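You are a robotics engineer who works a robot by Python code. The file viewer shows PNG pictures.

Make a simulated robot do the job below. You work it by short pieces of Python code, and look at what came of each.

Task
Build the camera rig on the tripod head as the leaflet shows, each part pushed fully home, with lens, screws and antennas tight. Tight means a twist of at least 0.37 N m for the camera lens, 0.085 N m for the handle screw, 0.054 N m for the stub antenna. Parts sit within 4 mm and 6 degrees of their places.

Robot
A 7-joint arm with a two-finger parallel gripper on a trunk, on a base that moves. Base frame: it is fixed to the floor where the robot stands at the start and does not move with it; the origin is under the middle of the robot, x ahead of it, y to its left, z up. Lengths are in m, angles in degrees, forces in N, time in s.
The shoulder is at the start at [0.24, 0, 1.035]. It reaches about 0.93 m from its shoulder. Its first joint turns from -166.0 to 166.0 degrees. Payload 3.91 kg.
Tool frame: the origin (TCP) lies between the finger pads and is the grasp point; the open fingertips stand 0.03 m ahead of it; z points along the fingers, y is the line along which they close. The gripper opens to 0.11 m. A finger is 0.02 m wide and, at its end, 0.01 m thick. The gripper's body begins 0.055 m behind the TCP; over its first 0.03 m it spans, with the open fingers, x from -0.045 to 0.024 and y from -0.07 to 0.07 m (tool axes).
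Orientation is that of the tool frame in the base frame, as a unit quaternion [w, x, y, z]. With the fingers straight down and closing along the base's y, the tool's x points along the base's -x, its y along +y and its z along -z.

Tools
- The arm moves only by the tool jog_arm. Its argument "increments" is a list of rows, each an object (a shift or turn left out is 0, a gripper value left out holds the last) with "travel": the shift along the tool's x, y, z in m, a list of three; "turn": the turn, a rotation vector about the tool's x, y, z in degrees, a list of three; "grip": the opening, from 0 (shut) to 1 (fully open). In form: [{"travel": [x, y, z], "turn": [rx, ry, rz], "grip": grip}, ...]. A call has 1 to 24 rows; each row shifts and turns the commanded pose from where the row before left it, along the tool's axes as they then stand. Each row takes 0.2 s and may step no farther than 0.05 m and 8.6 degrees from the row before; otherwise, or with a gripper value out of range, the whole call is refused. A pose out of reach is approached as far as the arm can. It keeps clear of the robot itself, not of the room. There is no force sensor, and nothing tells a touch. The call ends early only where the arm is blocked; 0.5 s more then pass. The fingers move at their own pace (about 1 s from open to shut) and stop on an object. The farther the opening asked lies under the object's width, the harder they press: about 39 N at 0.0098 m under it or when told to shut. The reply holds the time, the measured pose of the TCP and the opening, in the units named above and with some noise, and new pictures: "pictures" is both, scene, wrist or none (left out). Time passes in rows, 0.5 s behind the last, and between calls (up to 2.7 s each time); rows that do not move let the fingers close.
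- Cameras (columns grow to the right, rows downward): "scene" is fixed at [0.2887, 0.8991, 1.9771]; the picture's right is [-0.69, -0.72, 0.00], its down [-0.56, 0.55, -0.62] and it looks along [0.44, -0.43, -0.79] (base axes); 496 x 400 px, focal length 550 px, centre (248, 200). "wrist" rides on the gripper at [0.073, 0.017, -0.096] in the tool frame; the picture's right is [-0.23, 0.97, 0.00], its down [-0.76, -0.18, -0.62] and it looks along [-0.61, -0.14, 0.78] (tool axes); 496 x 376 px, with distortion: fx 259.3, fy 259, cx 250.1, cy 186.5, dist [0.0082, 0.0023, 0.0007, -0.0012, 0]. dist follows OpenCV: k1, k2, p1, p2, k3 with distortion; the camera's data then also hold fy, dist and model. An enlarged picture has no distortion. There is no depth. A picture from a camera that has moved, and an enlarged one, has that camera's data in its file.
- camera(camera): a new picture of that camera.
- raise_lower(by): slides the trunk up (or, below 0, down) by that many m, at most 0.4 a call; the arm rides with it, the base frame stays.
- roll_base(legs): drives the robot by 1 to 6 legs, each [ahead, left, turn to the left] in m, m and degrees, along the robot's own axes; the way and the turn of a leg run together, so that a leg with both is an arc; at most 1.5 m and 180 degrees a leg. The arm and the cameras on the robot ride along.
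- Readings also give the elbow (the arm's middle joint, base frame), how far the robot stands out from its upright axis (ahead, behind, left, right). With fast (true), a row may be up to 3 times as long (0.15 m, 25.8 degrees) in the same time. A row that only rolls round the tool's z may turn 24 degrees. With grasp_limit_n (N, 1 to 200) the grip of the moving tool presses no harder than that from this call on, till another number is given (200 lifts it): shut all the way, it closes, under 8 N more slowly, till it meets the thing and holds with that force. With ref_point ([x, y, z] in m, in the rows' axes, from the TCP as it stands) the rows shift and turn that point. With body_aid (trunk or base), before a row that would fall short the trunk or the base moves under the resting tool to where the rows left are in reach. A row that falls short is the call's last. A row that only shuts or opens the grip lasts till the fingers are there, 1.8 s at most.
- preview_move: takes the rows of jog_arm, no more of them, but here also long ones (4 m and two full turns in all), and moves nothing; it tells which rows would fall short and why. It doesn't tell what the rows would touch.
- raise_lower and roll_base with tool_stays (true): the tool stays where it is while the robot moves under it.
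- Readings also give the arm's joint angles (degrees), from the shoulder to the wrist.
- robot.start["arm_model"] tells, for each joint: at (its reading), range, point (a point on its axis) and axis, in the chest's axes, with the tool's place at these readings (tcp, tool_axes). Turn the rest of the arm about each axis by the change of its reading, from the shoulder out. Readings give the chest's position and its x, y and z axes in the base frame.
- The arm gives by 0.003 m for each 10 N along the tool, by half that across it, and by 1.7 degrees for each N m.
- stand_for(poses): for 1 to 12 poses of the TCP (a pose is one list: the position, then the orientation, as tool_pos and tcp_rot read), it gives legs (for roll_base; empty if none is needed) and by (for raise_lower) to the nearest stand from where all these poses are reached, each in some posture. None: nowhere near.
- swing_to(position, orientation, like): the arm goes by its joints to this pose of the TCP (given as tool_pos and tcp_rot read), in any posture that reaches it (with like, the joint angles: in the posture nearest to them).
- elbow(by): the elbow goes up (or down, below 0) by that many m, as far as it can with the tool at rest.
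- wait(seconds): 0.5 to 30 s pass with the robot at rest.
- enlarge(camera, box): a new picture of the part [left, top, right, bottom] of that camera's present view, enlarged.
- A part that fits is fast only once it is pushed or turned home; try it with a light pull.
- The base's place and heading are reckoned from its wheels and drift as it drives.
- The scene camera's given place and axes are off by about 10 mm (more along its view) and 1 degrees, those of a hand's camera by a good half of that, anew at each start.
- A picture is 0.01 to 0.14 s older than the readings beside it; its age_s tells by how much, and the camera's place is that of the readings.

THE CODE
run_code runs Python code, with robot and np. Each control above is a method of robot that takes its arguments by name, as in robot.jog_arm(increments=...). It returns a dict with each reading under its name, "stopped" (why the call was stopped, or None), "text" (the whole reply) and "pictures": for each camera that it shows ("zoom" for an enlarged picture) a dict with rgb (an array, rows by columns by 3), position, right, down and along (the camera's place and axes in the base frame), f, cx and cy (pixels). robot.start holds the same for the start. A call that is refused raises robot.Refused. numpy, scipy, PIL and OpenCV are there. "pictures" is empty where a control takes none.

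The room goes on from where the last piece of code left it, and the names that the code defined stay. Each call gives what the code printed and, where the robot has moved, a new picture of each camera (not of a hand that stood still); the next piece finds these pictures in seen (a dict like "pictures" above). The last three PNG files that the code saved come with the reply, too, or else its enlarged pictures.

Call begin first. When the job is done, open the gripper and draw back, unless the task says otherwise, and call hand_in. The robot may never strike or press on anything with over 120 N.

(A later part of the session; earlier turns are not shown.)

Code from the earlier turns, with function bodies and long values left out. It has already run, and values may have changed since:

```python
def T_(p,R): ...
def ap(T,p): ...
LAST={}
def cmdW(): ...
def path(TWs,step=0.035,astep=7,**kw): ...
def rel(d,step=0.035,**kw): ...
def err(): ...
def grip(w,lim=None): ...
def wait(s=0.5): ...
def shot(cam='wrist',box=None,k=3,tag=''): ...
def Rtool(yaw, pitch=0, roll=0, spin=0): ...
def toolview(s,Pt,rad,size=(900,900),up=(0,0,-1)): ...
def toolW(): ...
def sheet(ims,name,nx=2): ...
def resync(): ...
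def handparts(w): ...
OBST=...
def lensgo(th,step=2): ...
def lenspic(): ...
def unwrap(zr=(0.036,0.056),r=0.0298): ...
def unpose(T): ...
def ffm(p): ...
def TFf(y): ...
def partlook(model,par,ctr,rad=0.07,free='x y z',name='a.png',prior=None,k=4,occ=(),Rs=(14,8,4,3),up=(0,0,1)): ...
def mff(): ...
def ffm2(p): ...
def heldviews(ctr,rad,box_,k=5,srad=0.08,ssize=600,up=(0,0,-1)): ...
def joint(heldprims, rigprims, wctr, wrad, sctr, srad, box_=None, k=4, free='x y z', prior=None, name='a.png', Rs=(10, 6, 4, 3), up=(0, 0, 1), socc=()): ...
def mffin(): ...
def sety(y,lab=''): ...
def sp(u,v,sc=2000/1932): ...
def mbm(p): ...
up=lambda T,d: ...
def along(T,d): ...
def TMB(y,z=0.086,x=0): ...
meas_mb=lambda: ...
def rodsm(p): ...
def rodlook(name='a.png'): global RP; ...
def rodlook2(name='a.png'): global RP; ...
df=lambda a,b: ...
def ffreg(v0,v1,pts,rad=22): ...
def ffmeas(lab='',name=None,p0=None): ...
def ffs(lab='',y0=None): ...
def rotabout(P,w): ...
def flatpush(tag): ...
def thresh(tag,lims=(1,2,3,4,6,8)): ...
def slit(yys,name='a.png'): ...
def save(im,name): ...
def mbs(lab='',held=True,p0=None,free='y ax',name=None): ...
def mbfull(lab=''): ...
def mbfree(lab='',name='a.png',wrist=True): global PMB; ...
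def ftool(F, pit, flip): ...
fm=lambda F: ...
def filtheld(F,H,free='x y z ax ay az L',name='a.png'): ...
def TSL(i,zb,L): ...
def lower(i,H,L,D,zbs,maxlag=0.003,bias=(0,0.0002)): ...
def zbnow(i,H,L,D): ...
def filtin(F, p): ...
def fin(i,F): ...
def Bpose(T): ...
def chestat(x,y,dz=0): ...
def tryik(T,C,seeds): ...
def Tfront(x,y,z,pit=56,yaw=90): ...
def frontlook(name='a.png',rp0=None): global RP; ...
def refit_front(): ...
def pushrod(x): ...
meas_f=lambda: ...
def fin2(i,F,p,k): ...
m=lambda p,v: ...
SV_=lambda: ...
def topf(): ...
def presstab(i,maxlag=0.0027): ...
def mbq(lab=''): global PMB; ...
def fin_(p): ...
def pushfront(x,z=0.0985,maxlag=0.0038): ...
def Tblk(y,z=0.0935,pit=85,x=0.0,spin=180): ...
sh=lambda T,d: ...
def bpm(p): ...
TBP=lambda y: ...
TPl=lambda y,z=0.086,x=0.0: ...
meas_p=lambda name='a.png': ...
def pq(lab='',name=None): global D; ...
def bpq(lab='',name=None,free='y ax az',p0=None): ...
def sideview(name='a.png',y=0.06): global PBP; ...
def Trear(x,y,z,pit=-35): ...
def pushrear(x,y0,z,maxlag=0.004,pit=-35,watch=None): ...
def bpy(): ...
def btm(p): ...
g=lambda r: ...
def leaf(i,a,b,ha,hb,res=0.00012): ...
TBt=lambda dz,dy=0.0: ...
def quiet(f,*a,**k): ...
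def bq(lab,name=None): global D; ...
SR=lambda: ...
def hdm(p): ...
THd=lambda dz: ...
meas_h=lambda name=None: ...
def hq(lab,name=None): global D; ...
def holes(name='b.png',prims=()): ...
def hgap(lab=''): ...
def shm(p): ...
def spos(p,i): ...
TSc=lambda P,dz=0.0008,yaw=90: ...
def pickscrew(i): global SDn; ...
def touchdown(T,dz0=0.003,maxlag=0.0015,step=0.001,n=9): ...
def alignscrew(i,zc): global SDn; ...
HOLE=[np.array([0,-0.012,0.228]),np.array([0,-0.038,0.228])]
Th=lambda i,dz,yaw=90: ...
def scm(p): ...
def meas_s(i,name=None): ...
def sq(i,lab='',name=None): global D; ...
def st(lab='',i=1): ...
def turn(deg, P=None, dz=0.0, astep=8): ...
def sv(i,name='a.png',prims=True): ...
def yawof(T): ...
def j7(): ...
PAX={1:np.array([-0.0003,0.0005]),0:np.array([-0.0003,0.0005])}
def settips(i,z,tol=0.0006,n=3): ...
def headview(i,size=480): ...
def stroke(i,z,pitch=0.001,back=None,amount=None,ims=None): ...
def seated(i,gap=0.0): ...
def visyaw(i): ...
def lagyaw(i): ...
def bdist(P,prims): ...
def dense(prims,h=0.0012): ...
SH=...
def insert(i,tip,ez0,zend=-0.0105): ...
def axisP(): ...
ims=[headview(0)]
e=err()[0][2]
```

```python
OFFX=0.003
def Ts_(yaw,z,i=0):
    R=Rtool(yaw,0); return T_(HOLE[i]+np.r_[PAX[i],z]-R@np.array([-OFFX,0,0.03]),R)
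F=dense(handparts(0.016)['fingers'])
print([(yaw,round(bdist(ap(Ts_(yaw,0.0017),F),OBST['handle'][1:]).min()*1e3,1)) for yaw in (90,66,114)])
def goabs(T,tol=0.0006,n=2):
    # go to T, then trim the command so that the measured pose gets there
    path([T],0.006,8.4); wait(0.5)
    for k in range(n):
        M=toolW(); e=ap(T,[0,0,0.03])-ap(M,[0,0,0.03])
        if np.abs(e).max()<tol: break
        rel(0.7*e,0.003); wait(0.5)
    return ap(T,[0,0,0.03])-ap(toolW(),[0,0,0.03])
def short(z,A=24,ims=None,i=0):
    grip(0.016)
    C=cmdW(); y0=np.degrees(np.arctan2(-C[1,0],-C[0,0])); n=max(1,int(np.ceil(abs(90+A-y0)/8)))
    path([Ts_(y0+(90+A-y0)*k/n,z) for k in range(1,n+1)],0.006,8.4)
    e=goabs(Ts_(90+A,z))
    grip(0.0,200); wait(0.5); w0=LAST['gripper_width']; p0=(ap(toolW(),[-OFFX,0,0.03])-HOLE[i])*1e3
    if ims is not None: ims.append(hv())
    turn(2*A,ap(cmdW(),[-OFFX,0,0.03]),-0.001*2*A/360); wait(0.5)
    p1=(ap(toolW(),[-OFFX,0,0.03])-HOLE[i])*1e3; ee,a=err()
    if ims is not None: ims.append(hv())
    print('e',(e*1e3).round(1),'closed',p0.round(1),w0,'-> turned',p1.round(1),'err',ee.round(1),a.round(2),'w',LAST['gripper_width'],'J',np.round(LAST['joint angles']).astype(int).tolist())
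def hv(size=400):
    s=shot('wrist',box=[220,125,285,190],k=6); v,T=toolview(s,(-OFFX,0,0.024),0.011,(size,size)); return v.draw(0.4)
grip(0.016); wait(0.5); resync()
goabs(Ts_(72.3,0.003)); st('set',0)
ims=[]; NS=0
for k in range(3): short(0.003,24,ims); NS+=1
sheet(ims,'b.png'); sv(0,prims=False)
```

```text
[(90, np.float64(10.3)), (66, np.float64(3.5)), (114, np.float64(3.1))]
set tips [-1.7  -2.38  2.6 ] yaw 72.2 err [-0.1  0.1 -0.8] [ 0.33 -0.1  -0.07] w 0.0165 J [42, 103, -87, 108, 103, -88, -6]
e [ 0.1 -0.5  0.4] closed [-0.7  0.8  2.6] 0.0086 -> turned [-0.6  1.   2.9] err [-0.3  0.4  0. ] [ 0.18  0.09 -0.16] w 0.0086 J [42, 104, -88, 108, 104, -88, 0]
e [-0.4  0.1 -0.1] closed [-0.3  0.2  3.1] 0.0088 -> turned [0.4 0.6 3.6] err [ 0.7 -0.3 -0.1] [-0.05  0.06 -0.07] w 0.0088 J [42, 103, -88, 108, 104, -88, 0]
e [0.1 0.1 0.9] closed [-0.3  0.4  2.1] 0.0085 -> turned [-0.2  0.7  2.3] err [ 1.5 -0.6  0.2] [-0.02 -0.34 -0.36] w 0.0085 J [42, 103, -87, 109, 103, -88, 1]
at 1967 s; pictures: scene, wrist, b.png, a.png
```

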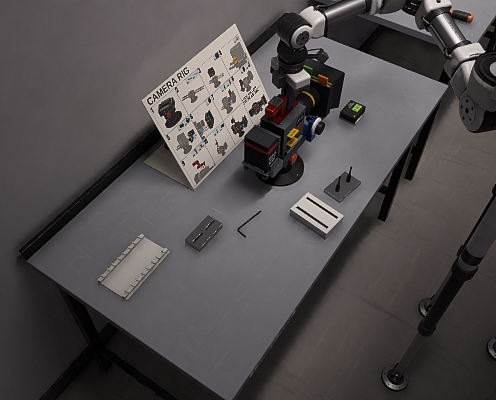

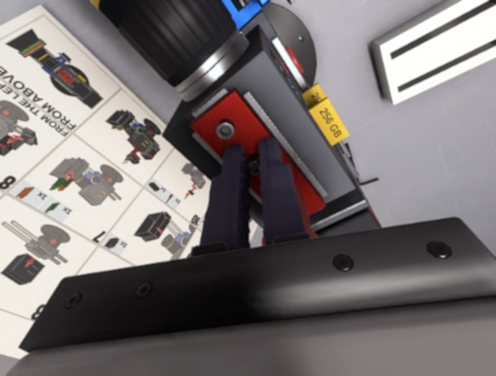

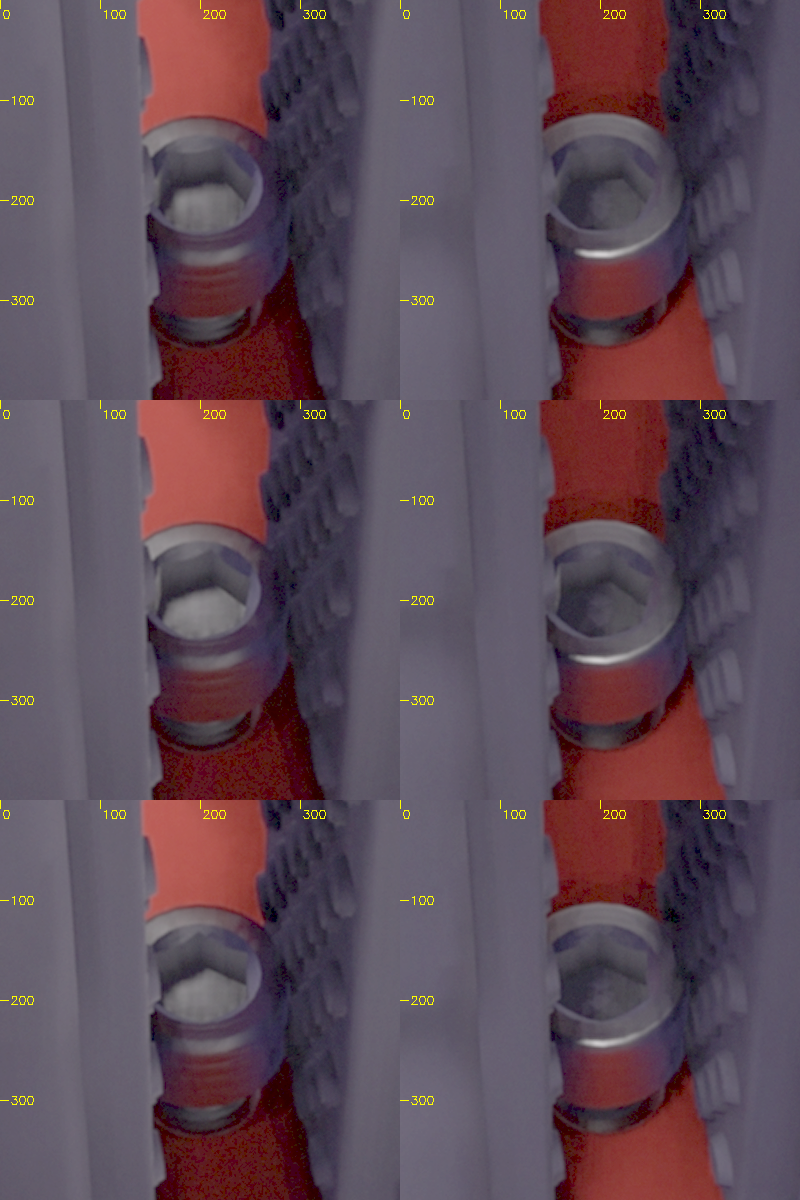

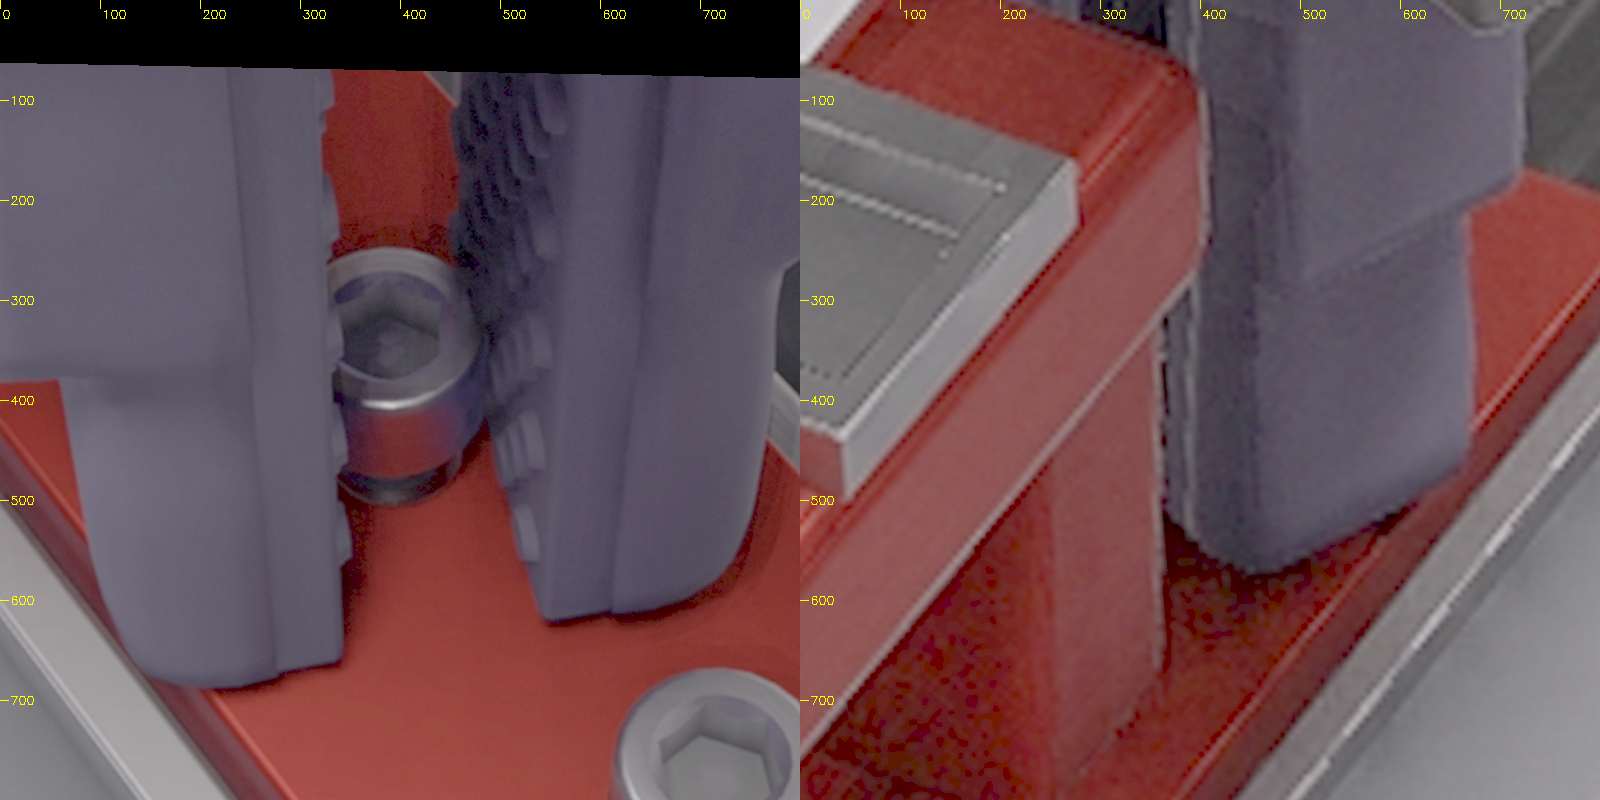

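```python
def batch(n,z=0.003,keep=3):
    global NS
    ims=[]
    for k in range(n):
        if k%3==0: grip(0.016); wait(0.5); resync()
        short(z,24,ims if k>=n-keep else None); NS+=1
    sheet(ims,'b.png'); sv(0,prims=False); print('strokes',NS,'deg',NS*48)
batch(12,keep=2)
```

```text
e [-0.1 -0.7  0.7] closed [-0.2  1.2  2.3] 0.0084 -> turned [0.2 1.2 2.1] err [1.  0.1 0.4] [ 0.19 -0.2  -0.16] w 0.0084 J [42, 100, -85, 108, 101, -91, 1]
e [ 0.4 -0.2  0.7] closed [-0.6  0.6  2.4] 0.0084 -> turned [-0.1  1.2  1.4] err [ 0.5 -0.4 -1.3] [-0.04  0.37 -0.28] w 0.0084 J [41, 100, -86, 108, 101, -91, 1]
e [-0.6 -0.8 -1.2] closed [0.4 1.4 4.2] 0.0086 -> turned [0.3 0.7 4.3] err [ 0.5 -1.1  1. ] [ 0.05 -0.1  -0.02] w 0.0086 J [42, 99, -85, 108, 100, -92, 1]
e [-0.4  0.1  0. ] closed [0.1 0.4 3. ] 0.0087 -> turned [-0.5 -0.1  2.7] err [ 0.4 -0.4 -0.1] [ 0.18  0.14 -0.08] w 0.0087 J [42, 97, -84, 108, 99, -94, 2]
e [-0.7  1.1  0.6] closed [-0.  -0.8  2.2] 0.0086 -> turned [-0.2 -0.4  1.8] err [ 0.7 -1.5 -0.9] [-0.11  0.17 -0.06] w 0.0086 J [41, 97, -84, 108, 99, -94, 2]
e [ 0.7 -0.4  0.2] closed [-0.4  1.1  3.7] 0.0084 -> turned [0.2 1.4 3.5] err [ 2.5 -0.8  0.7] [ 0.15 -0.26 -0.31] w 0.0084 J [41, 98, -83, 108, 99, -94, 2]
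e [ 0.4 -0.8  0.8] closed [-0.6  1.4  2.2] 0.0084 -> turned [-0.1  1.   1.9] err [ 0.2  0.6 -0.7] [ 0.1   0.19 -0.27] w 0.0084 J [41, 98, -84, 108, 99, -94, 2]
e [ 0.4 -0.7  0.5] closed [-0.8  1.1  2.5] 0.0086 -> turned [-0.4  0.7  2.3] err [-0.3 -1.  -0.3] [-0.11  0.1  -0.01] w 0.0086 J [41, 97, -83, 108, 99, -94, 2]
e [-0.   0.2 -0.1] closed [ 0.6 -0.7  3. ] 0.0091 -> turned [-0.3 -0.   3.7] err [ 0.9 -0.8  0.4] [ 0.09  0.02 -0.24] w 0.0091 J [42, 97, -83, 108, 99, -94, 2]
e [0.6 0.4 0.1] closed [ 0.1 -0.3  3. ] 0.0084 -> turned [-0.2 -0.4  2.4] err [ 0.3 -0.7 -1.1] [-0.14  0.17  0.01] w 0.0084 J [41, 98, -83, 108, 99, -94, 1]
e [-0.4 -0.4  0.5] closed [0.  0.8 2.5] 0.0083 -> turned [-0.6  1.4  2.5] err [-0.   0.2 -0.5] [0.17 0.31 0.14] w 0.0083 J [41, 97, -83, 108, 99, -94, 1]
e [0.  0.6 0.2] closed [-0.1  0.   2.9] 0.0087 -> turned [-0.2 -0.3  2.1] err [ 0.1 -0.7 -0.8] [-0.08  0.15 -0.04] w 0.0087 J [42, 97, -83, 108, 99, -94, 1]
strokes 15 deg 720
at 2072 s; pictures: scene, wrist, b.png, a.png
```

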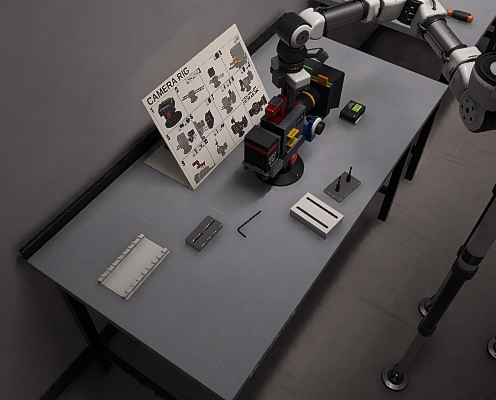

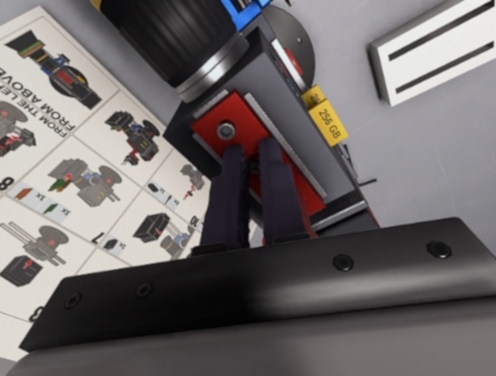

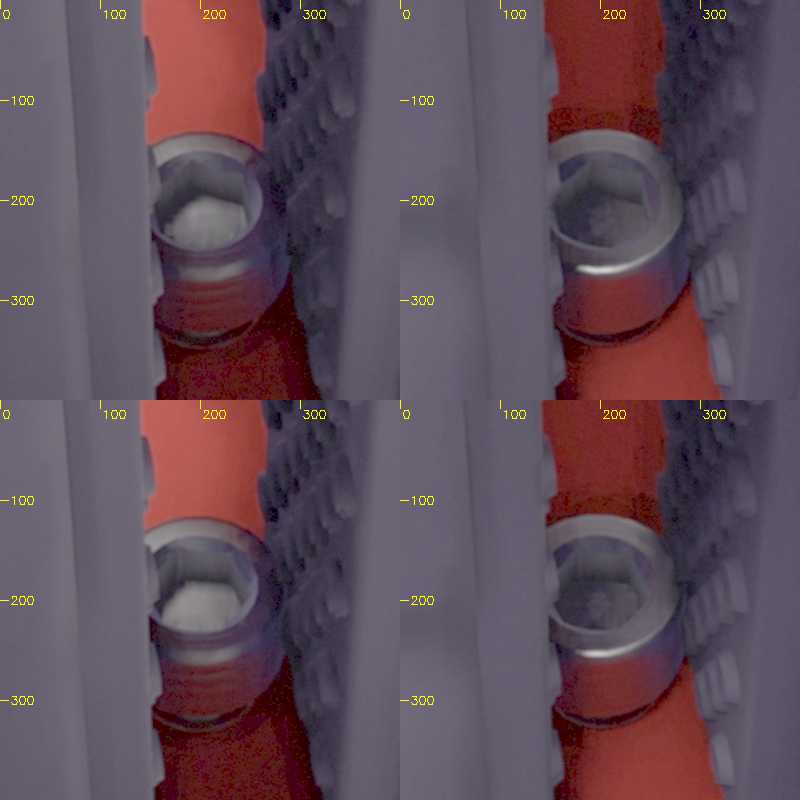

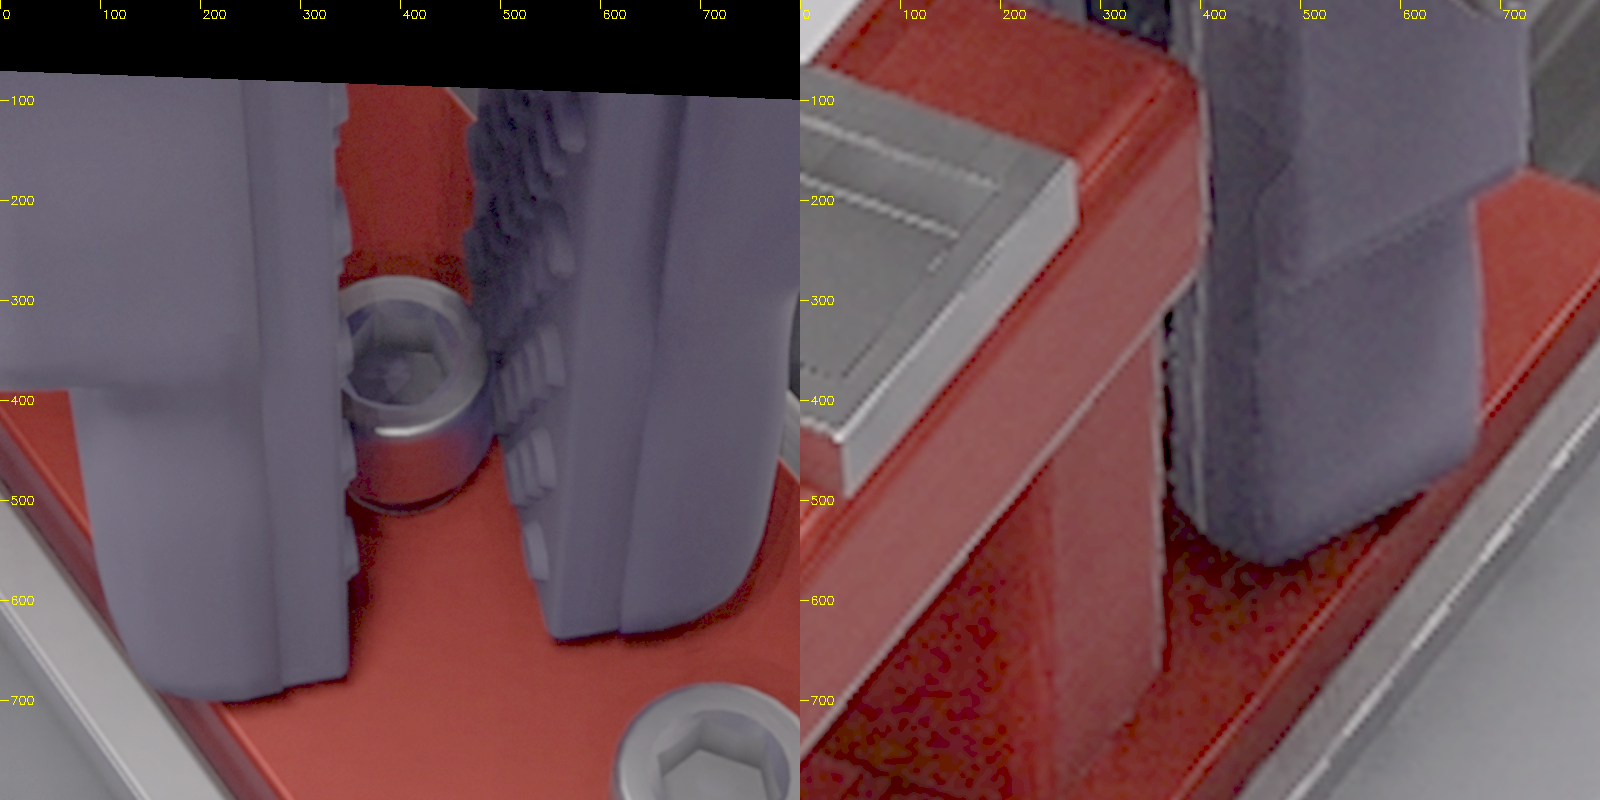

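```python
batch(15,keep=2)
```

```text
e [ 0.1  0.  -0.2] closed [-0.7  0.3  3.2] 0.0091 -> turned [-0.7  0.4  3. ] err [ 0.3 -0.7 -0.4] [-0.02  0.21  0.13] w 0.0091 J [41, 97, -83, 108, 99, -94, 1]
e [ 0.1 -0.1 -0.1] closed [0.  0.9 3.1] 0.0087 -> turned [0.4 1.2 2.8] err [1.3 0.4 0.4] [ 0.31 -0.24 -0.46] w 0.0087 J [42, 97, -83, 109, 98, -94, 2]
e [-0.4 -0.8  0.3] closed [-0.2  1.3  2.7] 0.0087 -> turned [0.3 1.  2.3] err [ 1.8 -1.5 -0.4] [-0.    0.12 -0.17] w 0.0087 J [41, 97, -83, 108, 99, -94, 2]
e [-0.4  0.7 -1. ] closed [ 0.3 -0.2  4. ] 0.0082 -> turned [-1.1 -0.3  4.4] err [ 1.2 -0.4  0.6] [-0.02 -0.03  0.04] w 0.0082 J [41, 97, -83, 108, 99, -94, 2]
e [ 0.9  0.2 -0.2] closed [-0.8  0.4  3.1] 0.0082 -> turned [-0.2  0.3  2.5] err [ 1.2 -0.2 -1.2] [0.34 0.07 0.28] w 0.0082 J [42, 98, -84, 108, 100, -93, 1]
e [-0.4  0.5  0.4] closed [0.6 0.1 2.6] 0.0088 -> turned [-0.6 -0.   2.6] err [ 0.6 -0.7  0.5] [-0.08  0.22  0.04] w 0.0089 J [41, 98, -83, 108, 100, -94, 1]
e [ 0.2 -0.   0.3] closed [-0.1 -0.5  2.5] 0.0089 -> turned [-0.7 -0.3  2.6] err [-0.3 -0.6 -0.2] [-0.38  0.22  0.07] w 0.0089 J [41, 98, -84, 108, 100, -94, 1]
e [-0.5  0.4  0.2] closed [0.2 0.1 2.9] 0.0084 -> turned [-0.8  0.   3.5] err [-0.4 -0.6  0.6] [0.12 0.08 0.33] w 0.0084 J [42, 97, -83, 108, 99, -94, 1]
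e [-0.5  1.1  0.1] closed [ 0.1 -0.6  2.9] 0.0082 -> turned [-0.6 -0.   2.8] err [ 0.7 -1.5  0.8] [-0.23  0.23  0.03] w 0.0082 J [41, 96, -83, 108, 98, -95, 2]
e [-0.3 -0.3 -0.3] closed [-0.1  0.6  3.4] 0.0086 -> turned [-0.5  0.5  2.8] err [-0.   0.1 -0. ] [-0.04  0.34 -0.14] w 0.0086 J [41, 96, -84, 108, 98, -94, 2]
e [-0.5 -0.3  0.5] closed [-0.2  0.6  2.5] 0.0087 -> turned [-0.4  0.4  2.2] err [ 0.7 -0.9 -1.1] [-0.22 -0.19 -0.23] w 0.0086 J [41, 96, -84, 109, 97, -94, 2]
e [ 0.7 -0.5 -1.5] closed [-0.7  1.4  4. ] 0.0088 -> turned [-0.   1.2  3.2] err [ 0.7 -0.5  0.7] [-0.12  0.04 -0.27] w 0.0088 J [41, 94, -84, 109, 96, -95, 2]
e [ 0.2  0.1 -0.1] closed [-0.2  0.5  3.1] 0.0085 -> turned [-0.4 -0.2  2.8] err [ 0.4 -0.7  0.2] [-0.06  0.   -0.27] w 0.0085 J [41, 96, -84, 109, 98, -94, 2]
e [0.4 0.4 0.6] closed [-0.6  0.4  3.1] 0.0082 -> turned [-0.7  0.8  2.7] err [-0.5 -0.2 -0. ] [-0.02  0.47 -0.31] w 0.0082 J [41, 96, -84, 108, 98, -94, 2]
e [-0.4  0.1  0.6] closed [-0.2  0.3  2.4] 0.0081 -> turned [-0.5  0.6  2.3] err [ 0.5 -0.6  0.2] [-0.24  0.24 -0.38] w 0.0081 J [41, 97, -84, 108, 99, -94, 2]
strokes 30 deg 1440
at 2198 s; pictures: scene, wrist, b.png, a.png
```

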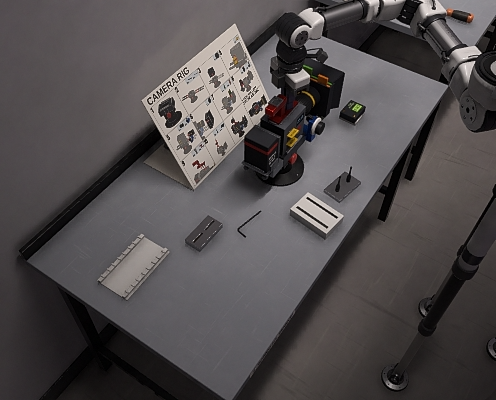

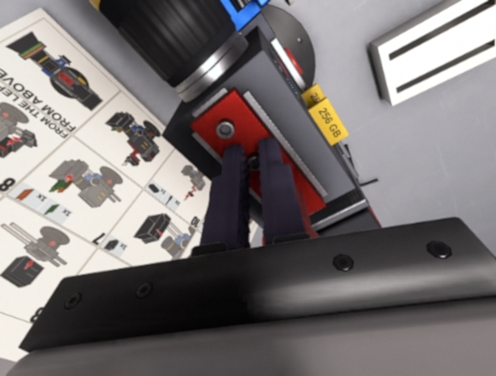

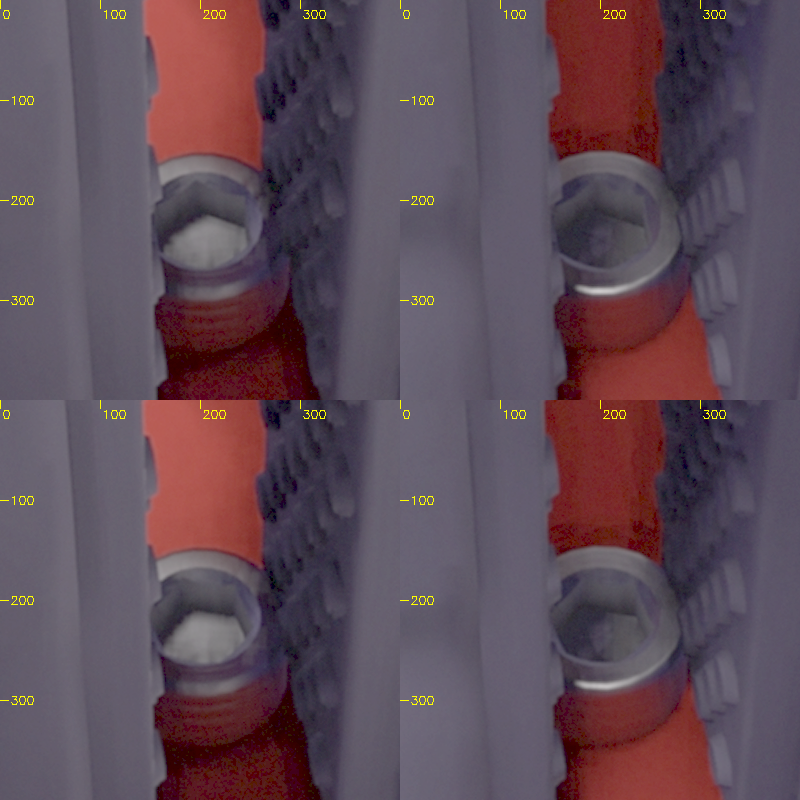

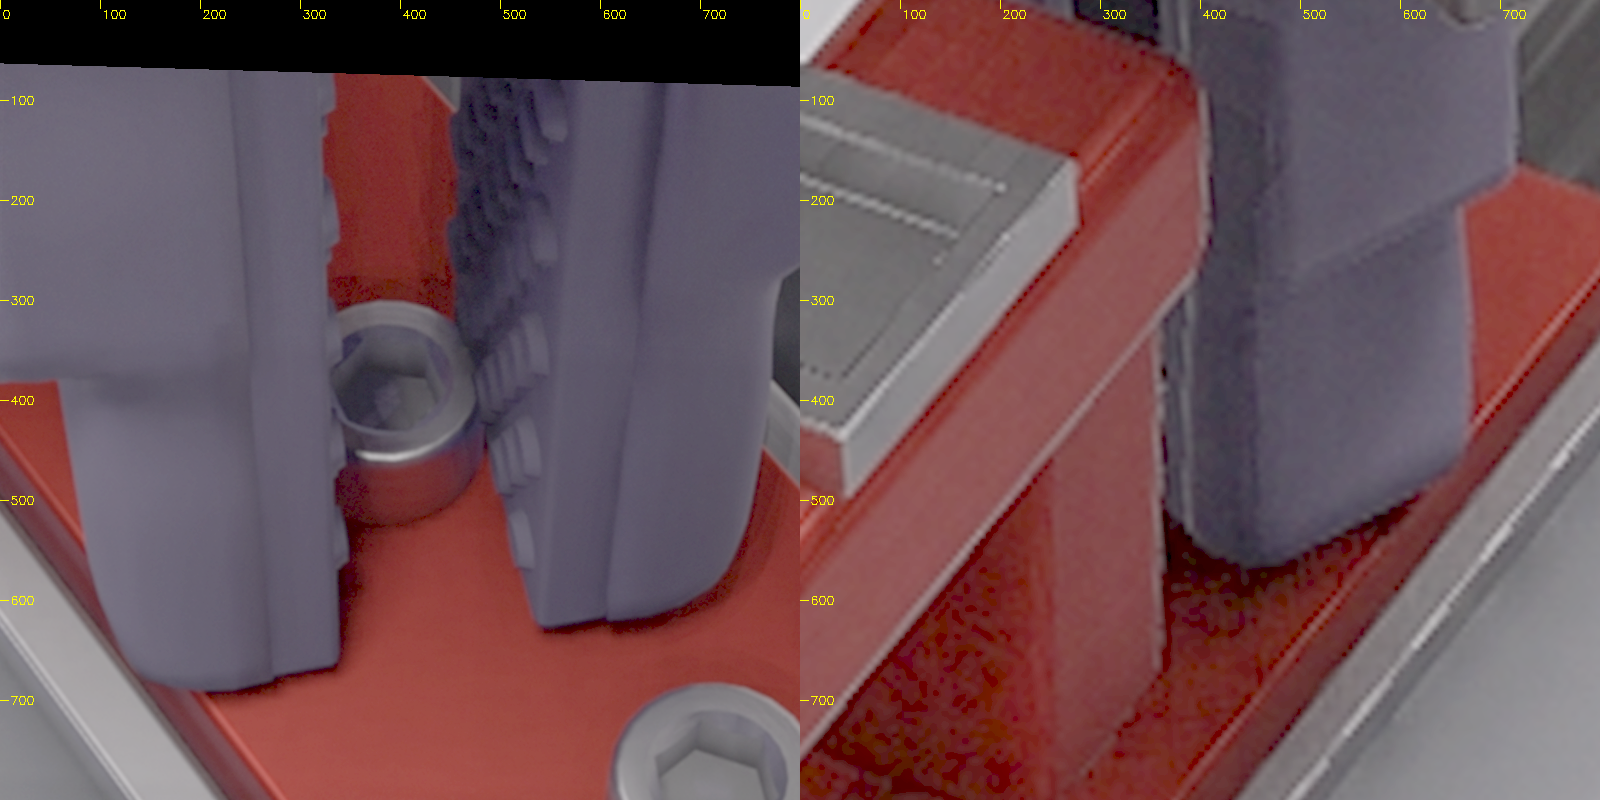

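```python
batch(6,z=0.0027,keep=6)
```

```text
e [ 0.8  0.5 -0.4] closed [-1.1  0.5  3.2] 0.0086 -> turned [-0.1  0.6  2. ] err [-0.   0.5 -0.3] [-0.06 -0.04 -0.11] w 0.0085 J [41, 95, -84, 109, 97, -94, 2]
e [-0.6  0.1  0.3] closed [0.1 0.3 2.4] 0.0084 -> turned [-1.   0.7  2.1] err [-0.5  0.3 -0.5] [-0.18  0.34 -0.34] w 0.0084 J [41, 92, -84, 109, 95, -96, 2]
e [ 0.4 -0.1 -0.3] closed [-0.3  0.7  3.2] 0.0083 -> turned [-0.7  0.1  2.7] err [ 0.1 -1.  -0.2] [ 0.08 -0.12 -0.07] w 0.0075 J [41, 94, -83, 109, 96, -95, 2]
e [-0.5 -0.6  0.3] closed [-0.1 -0.   2.9] 0.0087 -> turned [-0.1  0.6  2.5] err [ 0.5 -0.8  0.6] [ 0.15  0.13 -0.02] w 0.0087 J [41, 94, -84, 109, 96, -94, 2]
e [ 0.2  0.5 -0.6] closed [-0.2  0.2  3.3] 0.0082 -> turned [-0.4  0.4  2.6] err [ 1.7 -0.4 -0.9] [ 0.17 -0.19 -0.02] w 0.0081 J [42, 93, -84, 109, 94, -94, 2]
e [ 0.   0.1 -0.8] closed [-0.5  0.3  3.5] 0.0085 -> turned [-0.4  0.2  3.2] err [ 0.3 -0.8 -0.1] [ 0.01 -0.04 -0.07] w 0.0084 J [41, 92, -84, 109, 94, -95, 2]
strokes 36 deg 1728
at 2249 s; pictures: scene, wrist, a.png
```

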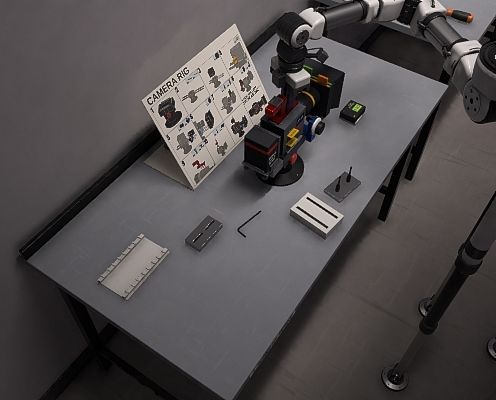

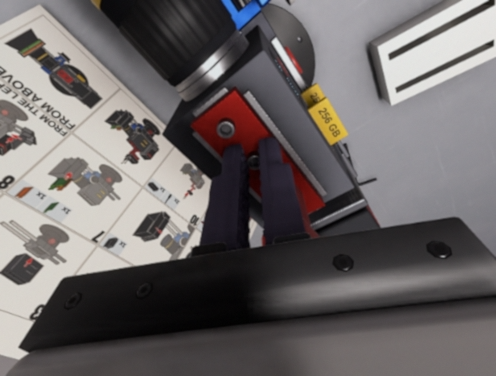

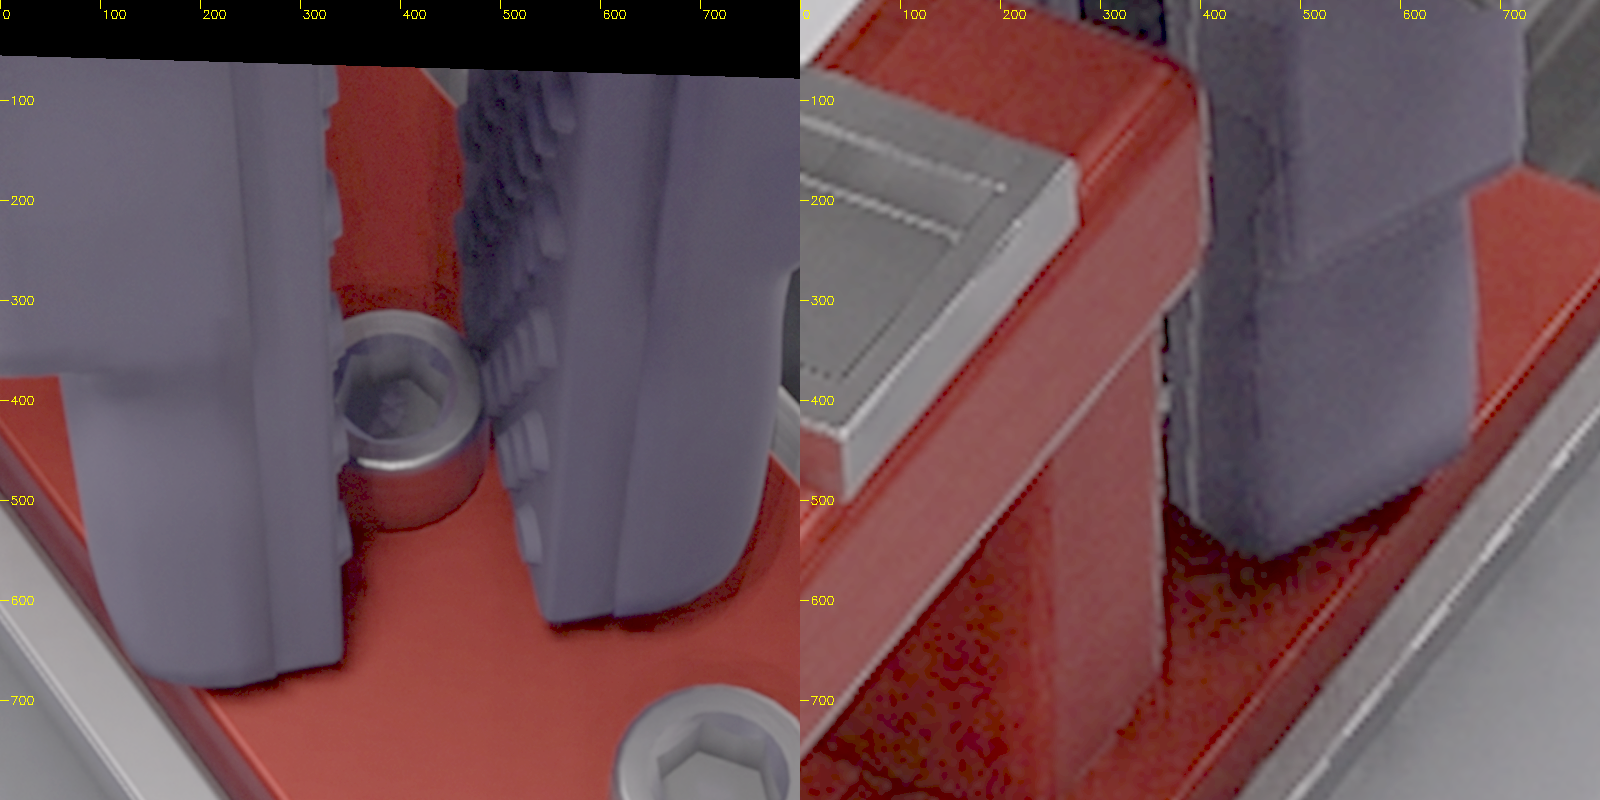

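```python
from PIL import Image
im=np.array(Image.open('b.png').convert('RGB')); print(im.shape)
tiles=[im[r*400:(r+1)*400,c*400:(c+1)*400] for r in range(im.shape[0]//400) for c in range(2)]
row=lambda L: np.hstack([t[120:360,100:340] for t in L])
out=np.vstack([row(tiles[0::2]),row(tiles[1::2])])
Image.fromarray(out).resize((int(out.shape[1]*1.3),int(out.shape[0]*1.3)),Image.BICUBIC).save('c.png')
```

```text
(2400, 800, 3)
at 2249 s; pictures: c.png
```

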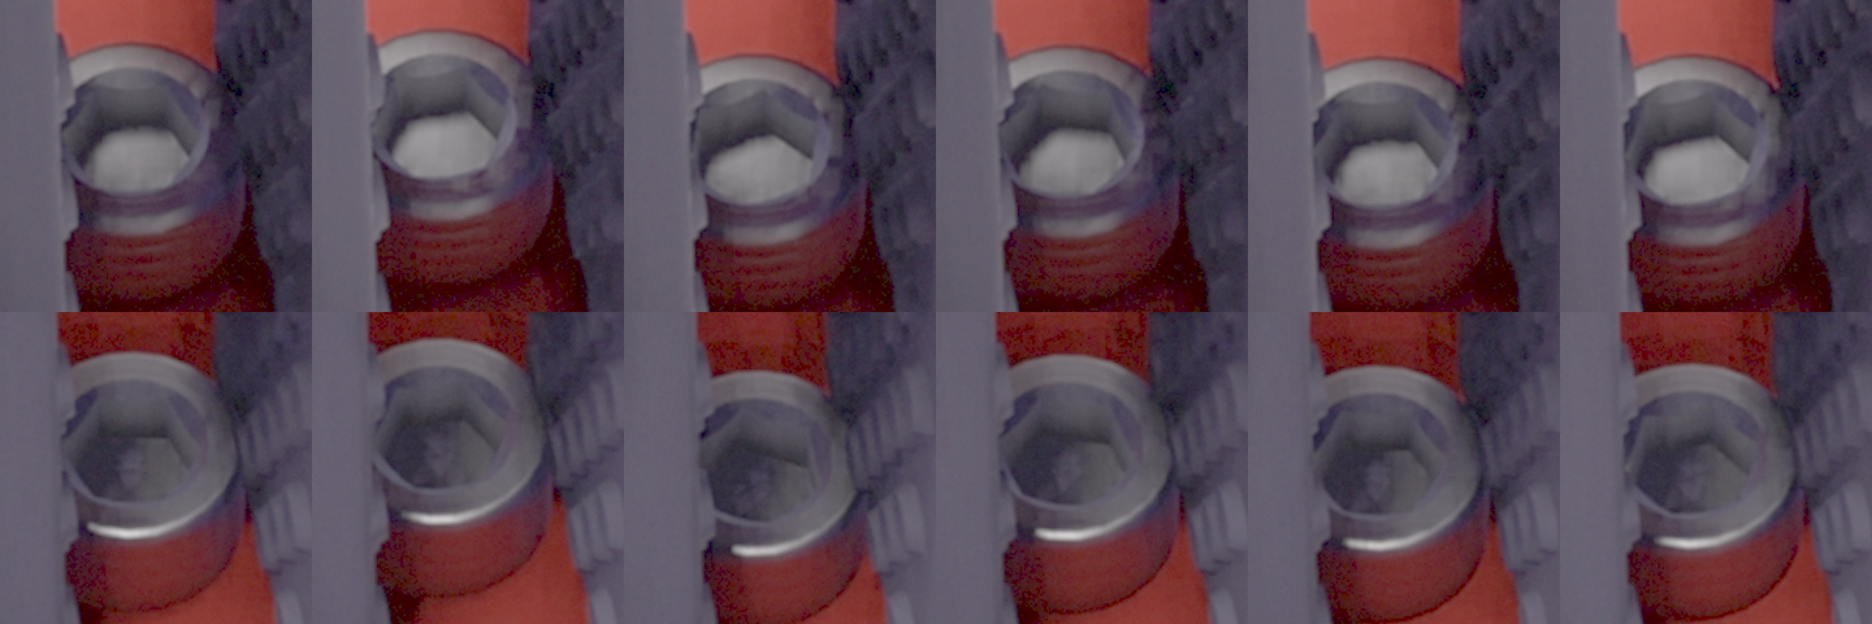

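```python
def batch(n,z=0.003,keep=6):
    global NS
    ims=[]
    for k in range(n):
        if k%3==0: grip(0.016); wait(0.5); resync()
        short(z,24,ims if k>=n-keep else None); NS+=1
    sheet(ims,'b.png'); im=np.array(Image.open('b.png').convert('RGB'))
    tiles=[im[r*400:(r+1)*400,c*400:(c+1)*400] for r in range(im.shape[0]//400) for c in range(2)]
    out=np.vstack([row(tiles[0::2]),row(tiles[1::2])])
    Image.fromarray(out).resize((int(out.shape[1]*1.3),int(out.shape[0]*1.3)),Image.BICUBIC).save('b.png'); print('strokes',NS,'deg',NS*48)
batch(6,z=0.0025)
```

```text
e [-0.5  0.   0.1] closed [-0.5  0.   2.5] 0.0086 -> turned [-0.8  0.1  3. ] err [-0.4 -0.5  0.6] [0.19 0.11 0.05] w 0.0073 J [41, 92, -85, 109, 94, -94, 2]
e [-0.5 -0.4  0. ] closed [-0.2  0.8  2.5] 0.0081 -> turned [-0.4  1.   3. ] err [-0.2 -0.3  1.3] [-0.03  0.25  0.1 ] w 0.0081 J [41, 92, -84, 109, 94, -95, 2]
e [ 0.1  0.3 -0.7] closed [-0.4  0.1  3.2] 0.0085 -> turned [0.2 1.1 2.8] err [ 1.  -0.7  0.8] [-0.12  0.18 -0.2 ] w 0.0075 J [41, 89, -82, 109, 92, -98, 2]
e [-0.3  0.2 -0.3] closed [-0.1  0.2  3. ] 0.0083 -> turned [-0.3  0.1  3.1] err [ 0.7 -1.   0.1] [ 0.18 -0.06 -0.07] w 0.0077 J [40, 86, -79, 109, 89, -101, 2]
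e [ 0.4 -0.4 -0.6] closed [-0.2  1.   3.3] 0.0079 -> turned [-0.4 -0.1  3.5] err [-0.1 -1.2  1.3] [ 0.16 -0.02 -0.13] w 0.0083 J [40, 82, -77, 109, 87, -104, 2]
e [ 0.4  1.4 -0.6] closed [ 0.4 -0.   2.6] 0.0079 -> turned [-1.  -0.3  3.4] err [ 0.3 -0.5  1.2] [-0.15  0.    0.09] w 0.0083 J [41, 90, -82, 109, 92, -98, 2]
strokes 42 deg 2016
at 2302 s; pictures: scene, wrist, b.png
```

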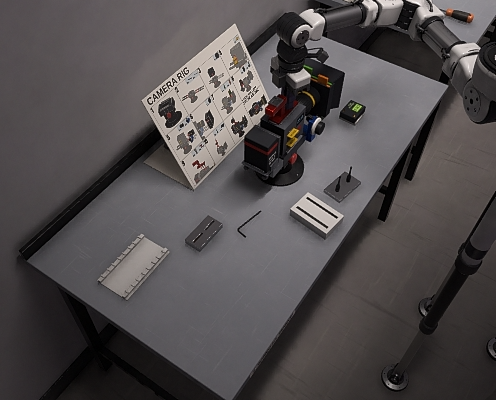

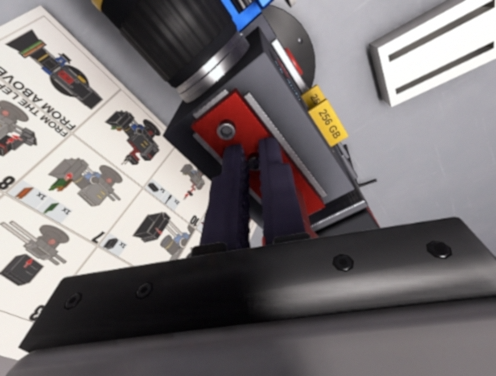

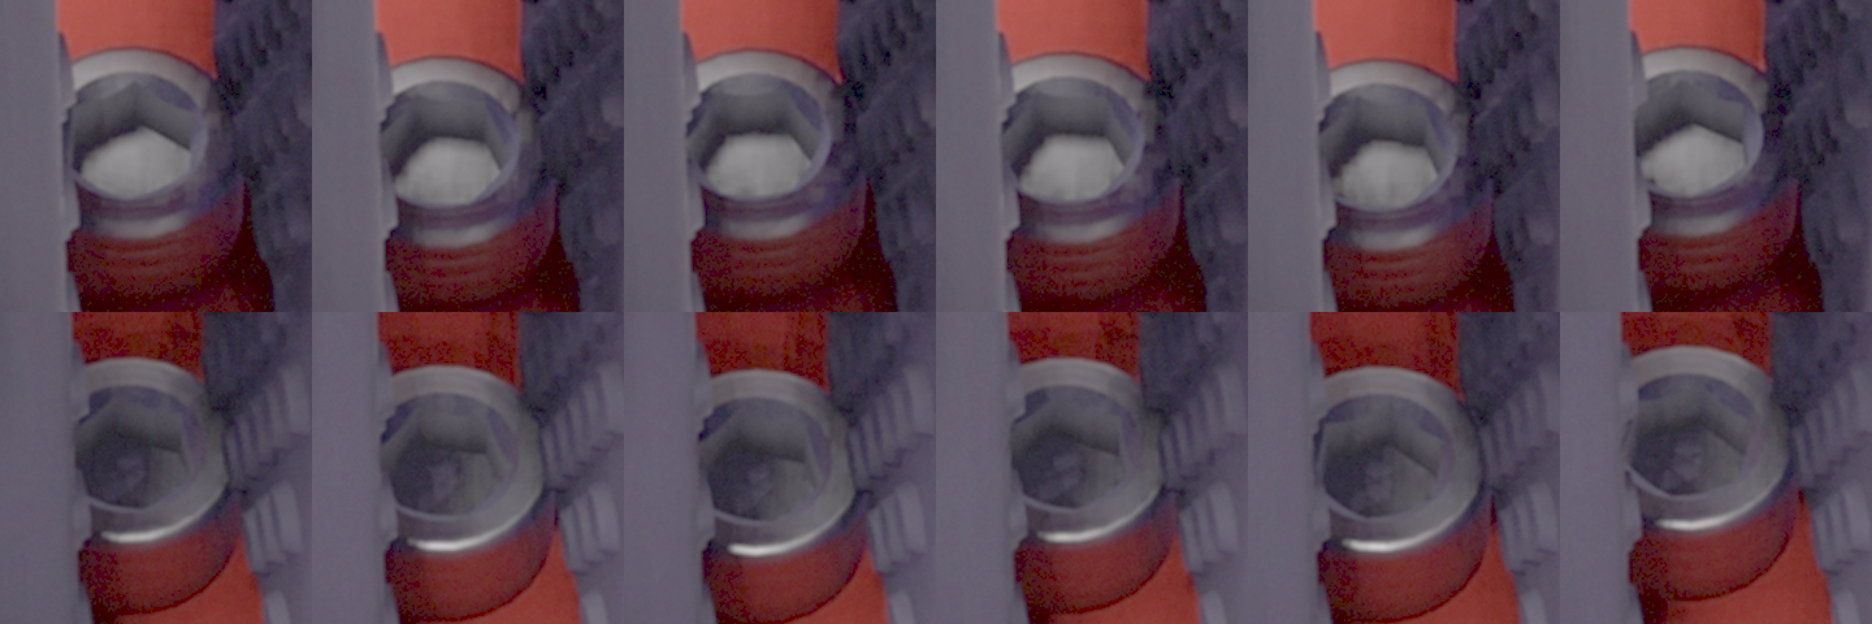

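```python
def batch(n,z=0.003,keep=6,A=24):
    global NS
    ims=[]
    for k in range(n):
        if k%3==0: grip(0.016); wait(0.5); resync()
        short(z,A,ims if k>=n-keep else None); NS+=1
    sheet(ims,'b.png'); im=np.array(Image.open('b.png').convert('RGB'))
    tiles=[im[r*400:(r+1)*400,c*400:(c+1)*400] for r in range(im.shape[0]//400) for c in range(2)]
    out=np.vstack([row(tiles[0::2]),row(tiles[1::2])])
    Image.fromarray(out).resize((int(out.shape[1]*1.3),int(out.shape[0]*1.3)),Image.BICUBIC).save('b.png'); print('strokes',NS)
grip(0.016); wait(0.5); resync(); path([Ts_(74,0.003),Ts_(82,0.003)],0.006,8.4)
OFFX=0.0
batch(6,z=0.0016,A=17)
```

```text
e [0.  0.9 0.5] closed [-0.6 -0.8  1.1] 0.008 -> turned [-0.8  0.3  1. ] err [-1.5 -0.   3.1] [-0.23  0.18  0.17] w 0.0091 J [40, 91, -83, 108, 93, -97, -5]
e [ 1.3 -0.9  0.7] closed [0.1 0.8 1.4] 0.0084 -> turned [0.3 0.1 1.2] err [ 1.6 -0.9  1.3] [ 0.1  -0.33 -0.1 ] w 0.0088 J [40, 89, -81, 109, 91, -99, -4]
e [-0.8  0.9  0.9] closed [-0.  -0.6  0.7] 0.0082 -> turned [0.8 1.2 1. ] err [ 1.1 -0.2  2.3] [ 0.02 -0.14 -0.24] w 0.0084 J [40, 86, -79, 109, 90, -101, -4]
e [-0.4 -0.2  0.2] closed [-0.3  0.6  1.5] 0.0085 -> turned [ 0.4 -0.1  1.6] err [ 0.5 -0.7  0.1] [ 0.13 -0.27 -0.04] w 0.0086 J [40, 84, -78, 109, 88, -103, -4]
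e [-0.  -0.2 -0.5] closed [0.4 0.4 2.6] 0.0079 -> turned [-0.1  0.8  3.2] err [0.2 0.4 1.7] [-0.11 -0.1  -0.1 ] w 0.0087 J [40, 85, -79, 109, 89, -102, -5]
e [ 0.   0.2 -0.3] closed [-0.2  0.5  1.9] 0.0082 -> turned [-0.3 -0.8  1.3] err [-0.  -1.5 -0.2] [ 0.27 -0.04 -0.  ] w 0.0088 J [40, 86, -80, 109, 90, -101, -5]
strokes 48
at 2351 s; pictures: scene, wrist, b.png
```

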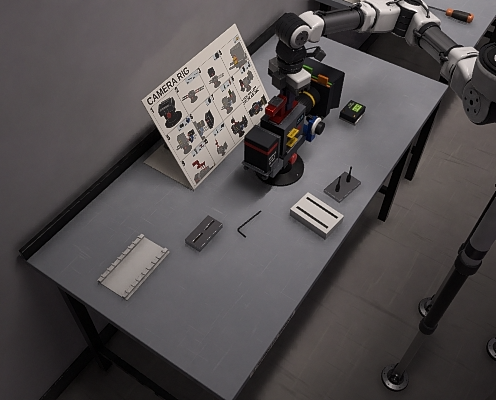

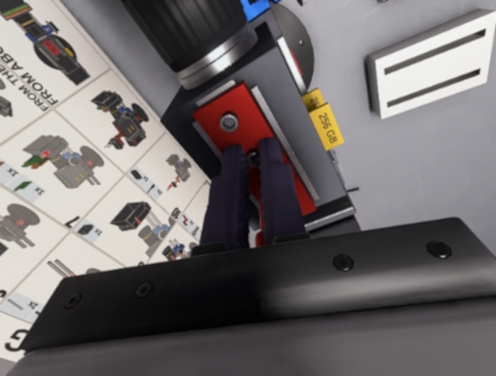

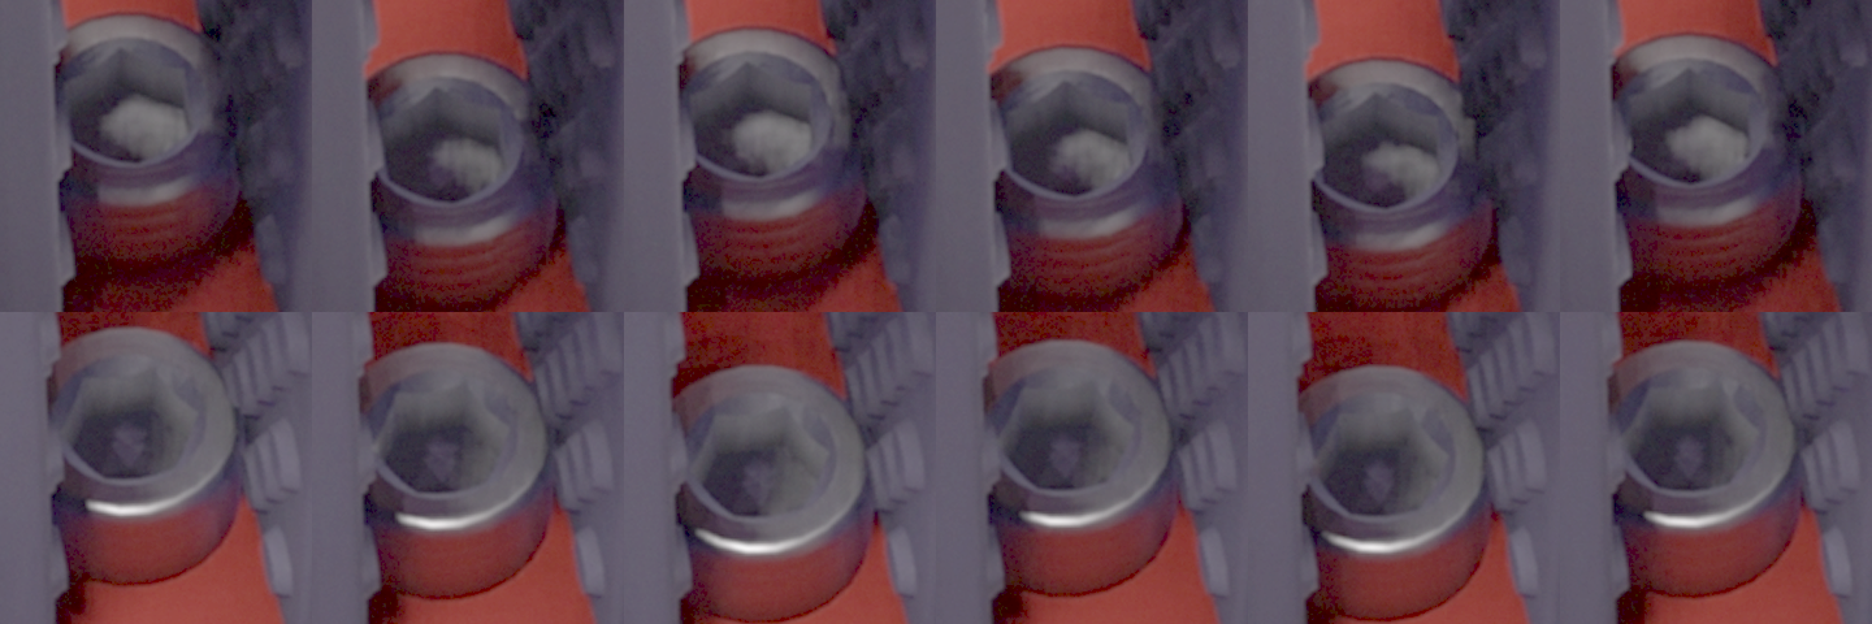

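```python
grip(0.016); wait(0.5); resync(); path([Ts_(82,0.003),Ts_(90,0.0036)],0.006,8.4); print(goabs(Ts_(90,0.0036),0.0004,3)*1e3)
grip(0.0,200); wait(0.5); st('closed',0); z0=(ap(toolW(),[0,0,0.03])-HOLE[0])[2]; e0=err()[0][2]; n=0
for k in range(13):
    rel([0,0,-0.001],0.002); wait(0.5); n+=1; z=(ap(toolW(),[0,0,0.03])-HOLE[0])[2]; print('z %.2f lag %.1f w %.4f'%(z*1e3,err()[0][2]-e0,LAST['gripper_width']))
    if z<z0-0.0017: break
rel([0,0,(err()[0][2])/1e3],0.003); wait(0.5); st('unloaded',0)
```

```text
[0.3676 0.3789 0.2243]
closed tips [-0.26 -0.15  3.17] yaw 90.2 err [-0.1 -0.7 -0.4] [ 0.03 -0.23  0.17] w 0.0079 J [40, 85, -79, 109, 89, -102, -22]
z 3.12 lag 0.9 w 0.0079
z 3.11 lag 1.9 w 0.0077
z 3.68 lag 3.5 w 0.0077
z 3.61 lag 4.4 w 0.0077
z 3.61 lag 5.4 w 0.0077
z 3.04 lag 5.9 w 0.0077
z 3.29 lag 7.1 w 0.0077
z 3.20 lag 8.0 w 0.0077
z 3.18 lag 9.0 w 0.0077
z 3.03 lag 9.9 w 0.0077
z 2.84 lag 10.7 w 0.0074
z 2.84 lag 11.7 w 0.0075
z 2.83 lag 12.7 w 0.0075
unloaded tips [-0.93 -0.44  2.79] yaw 90.1 err [-0.7 -0.9 -0. ] [ 0.01 -0.21  0.12] w 0.0075 J [40, 88, -82, 109, 91, -98, -22]
at 2370 s; pictures: scene, wrist
```

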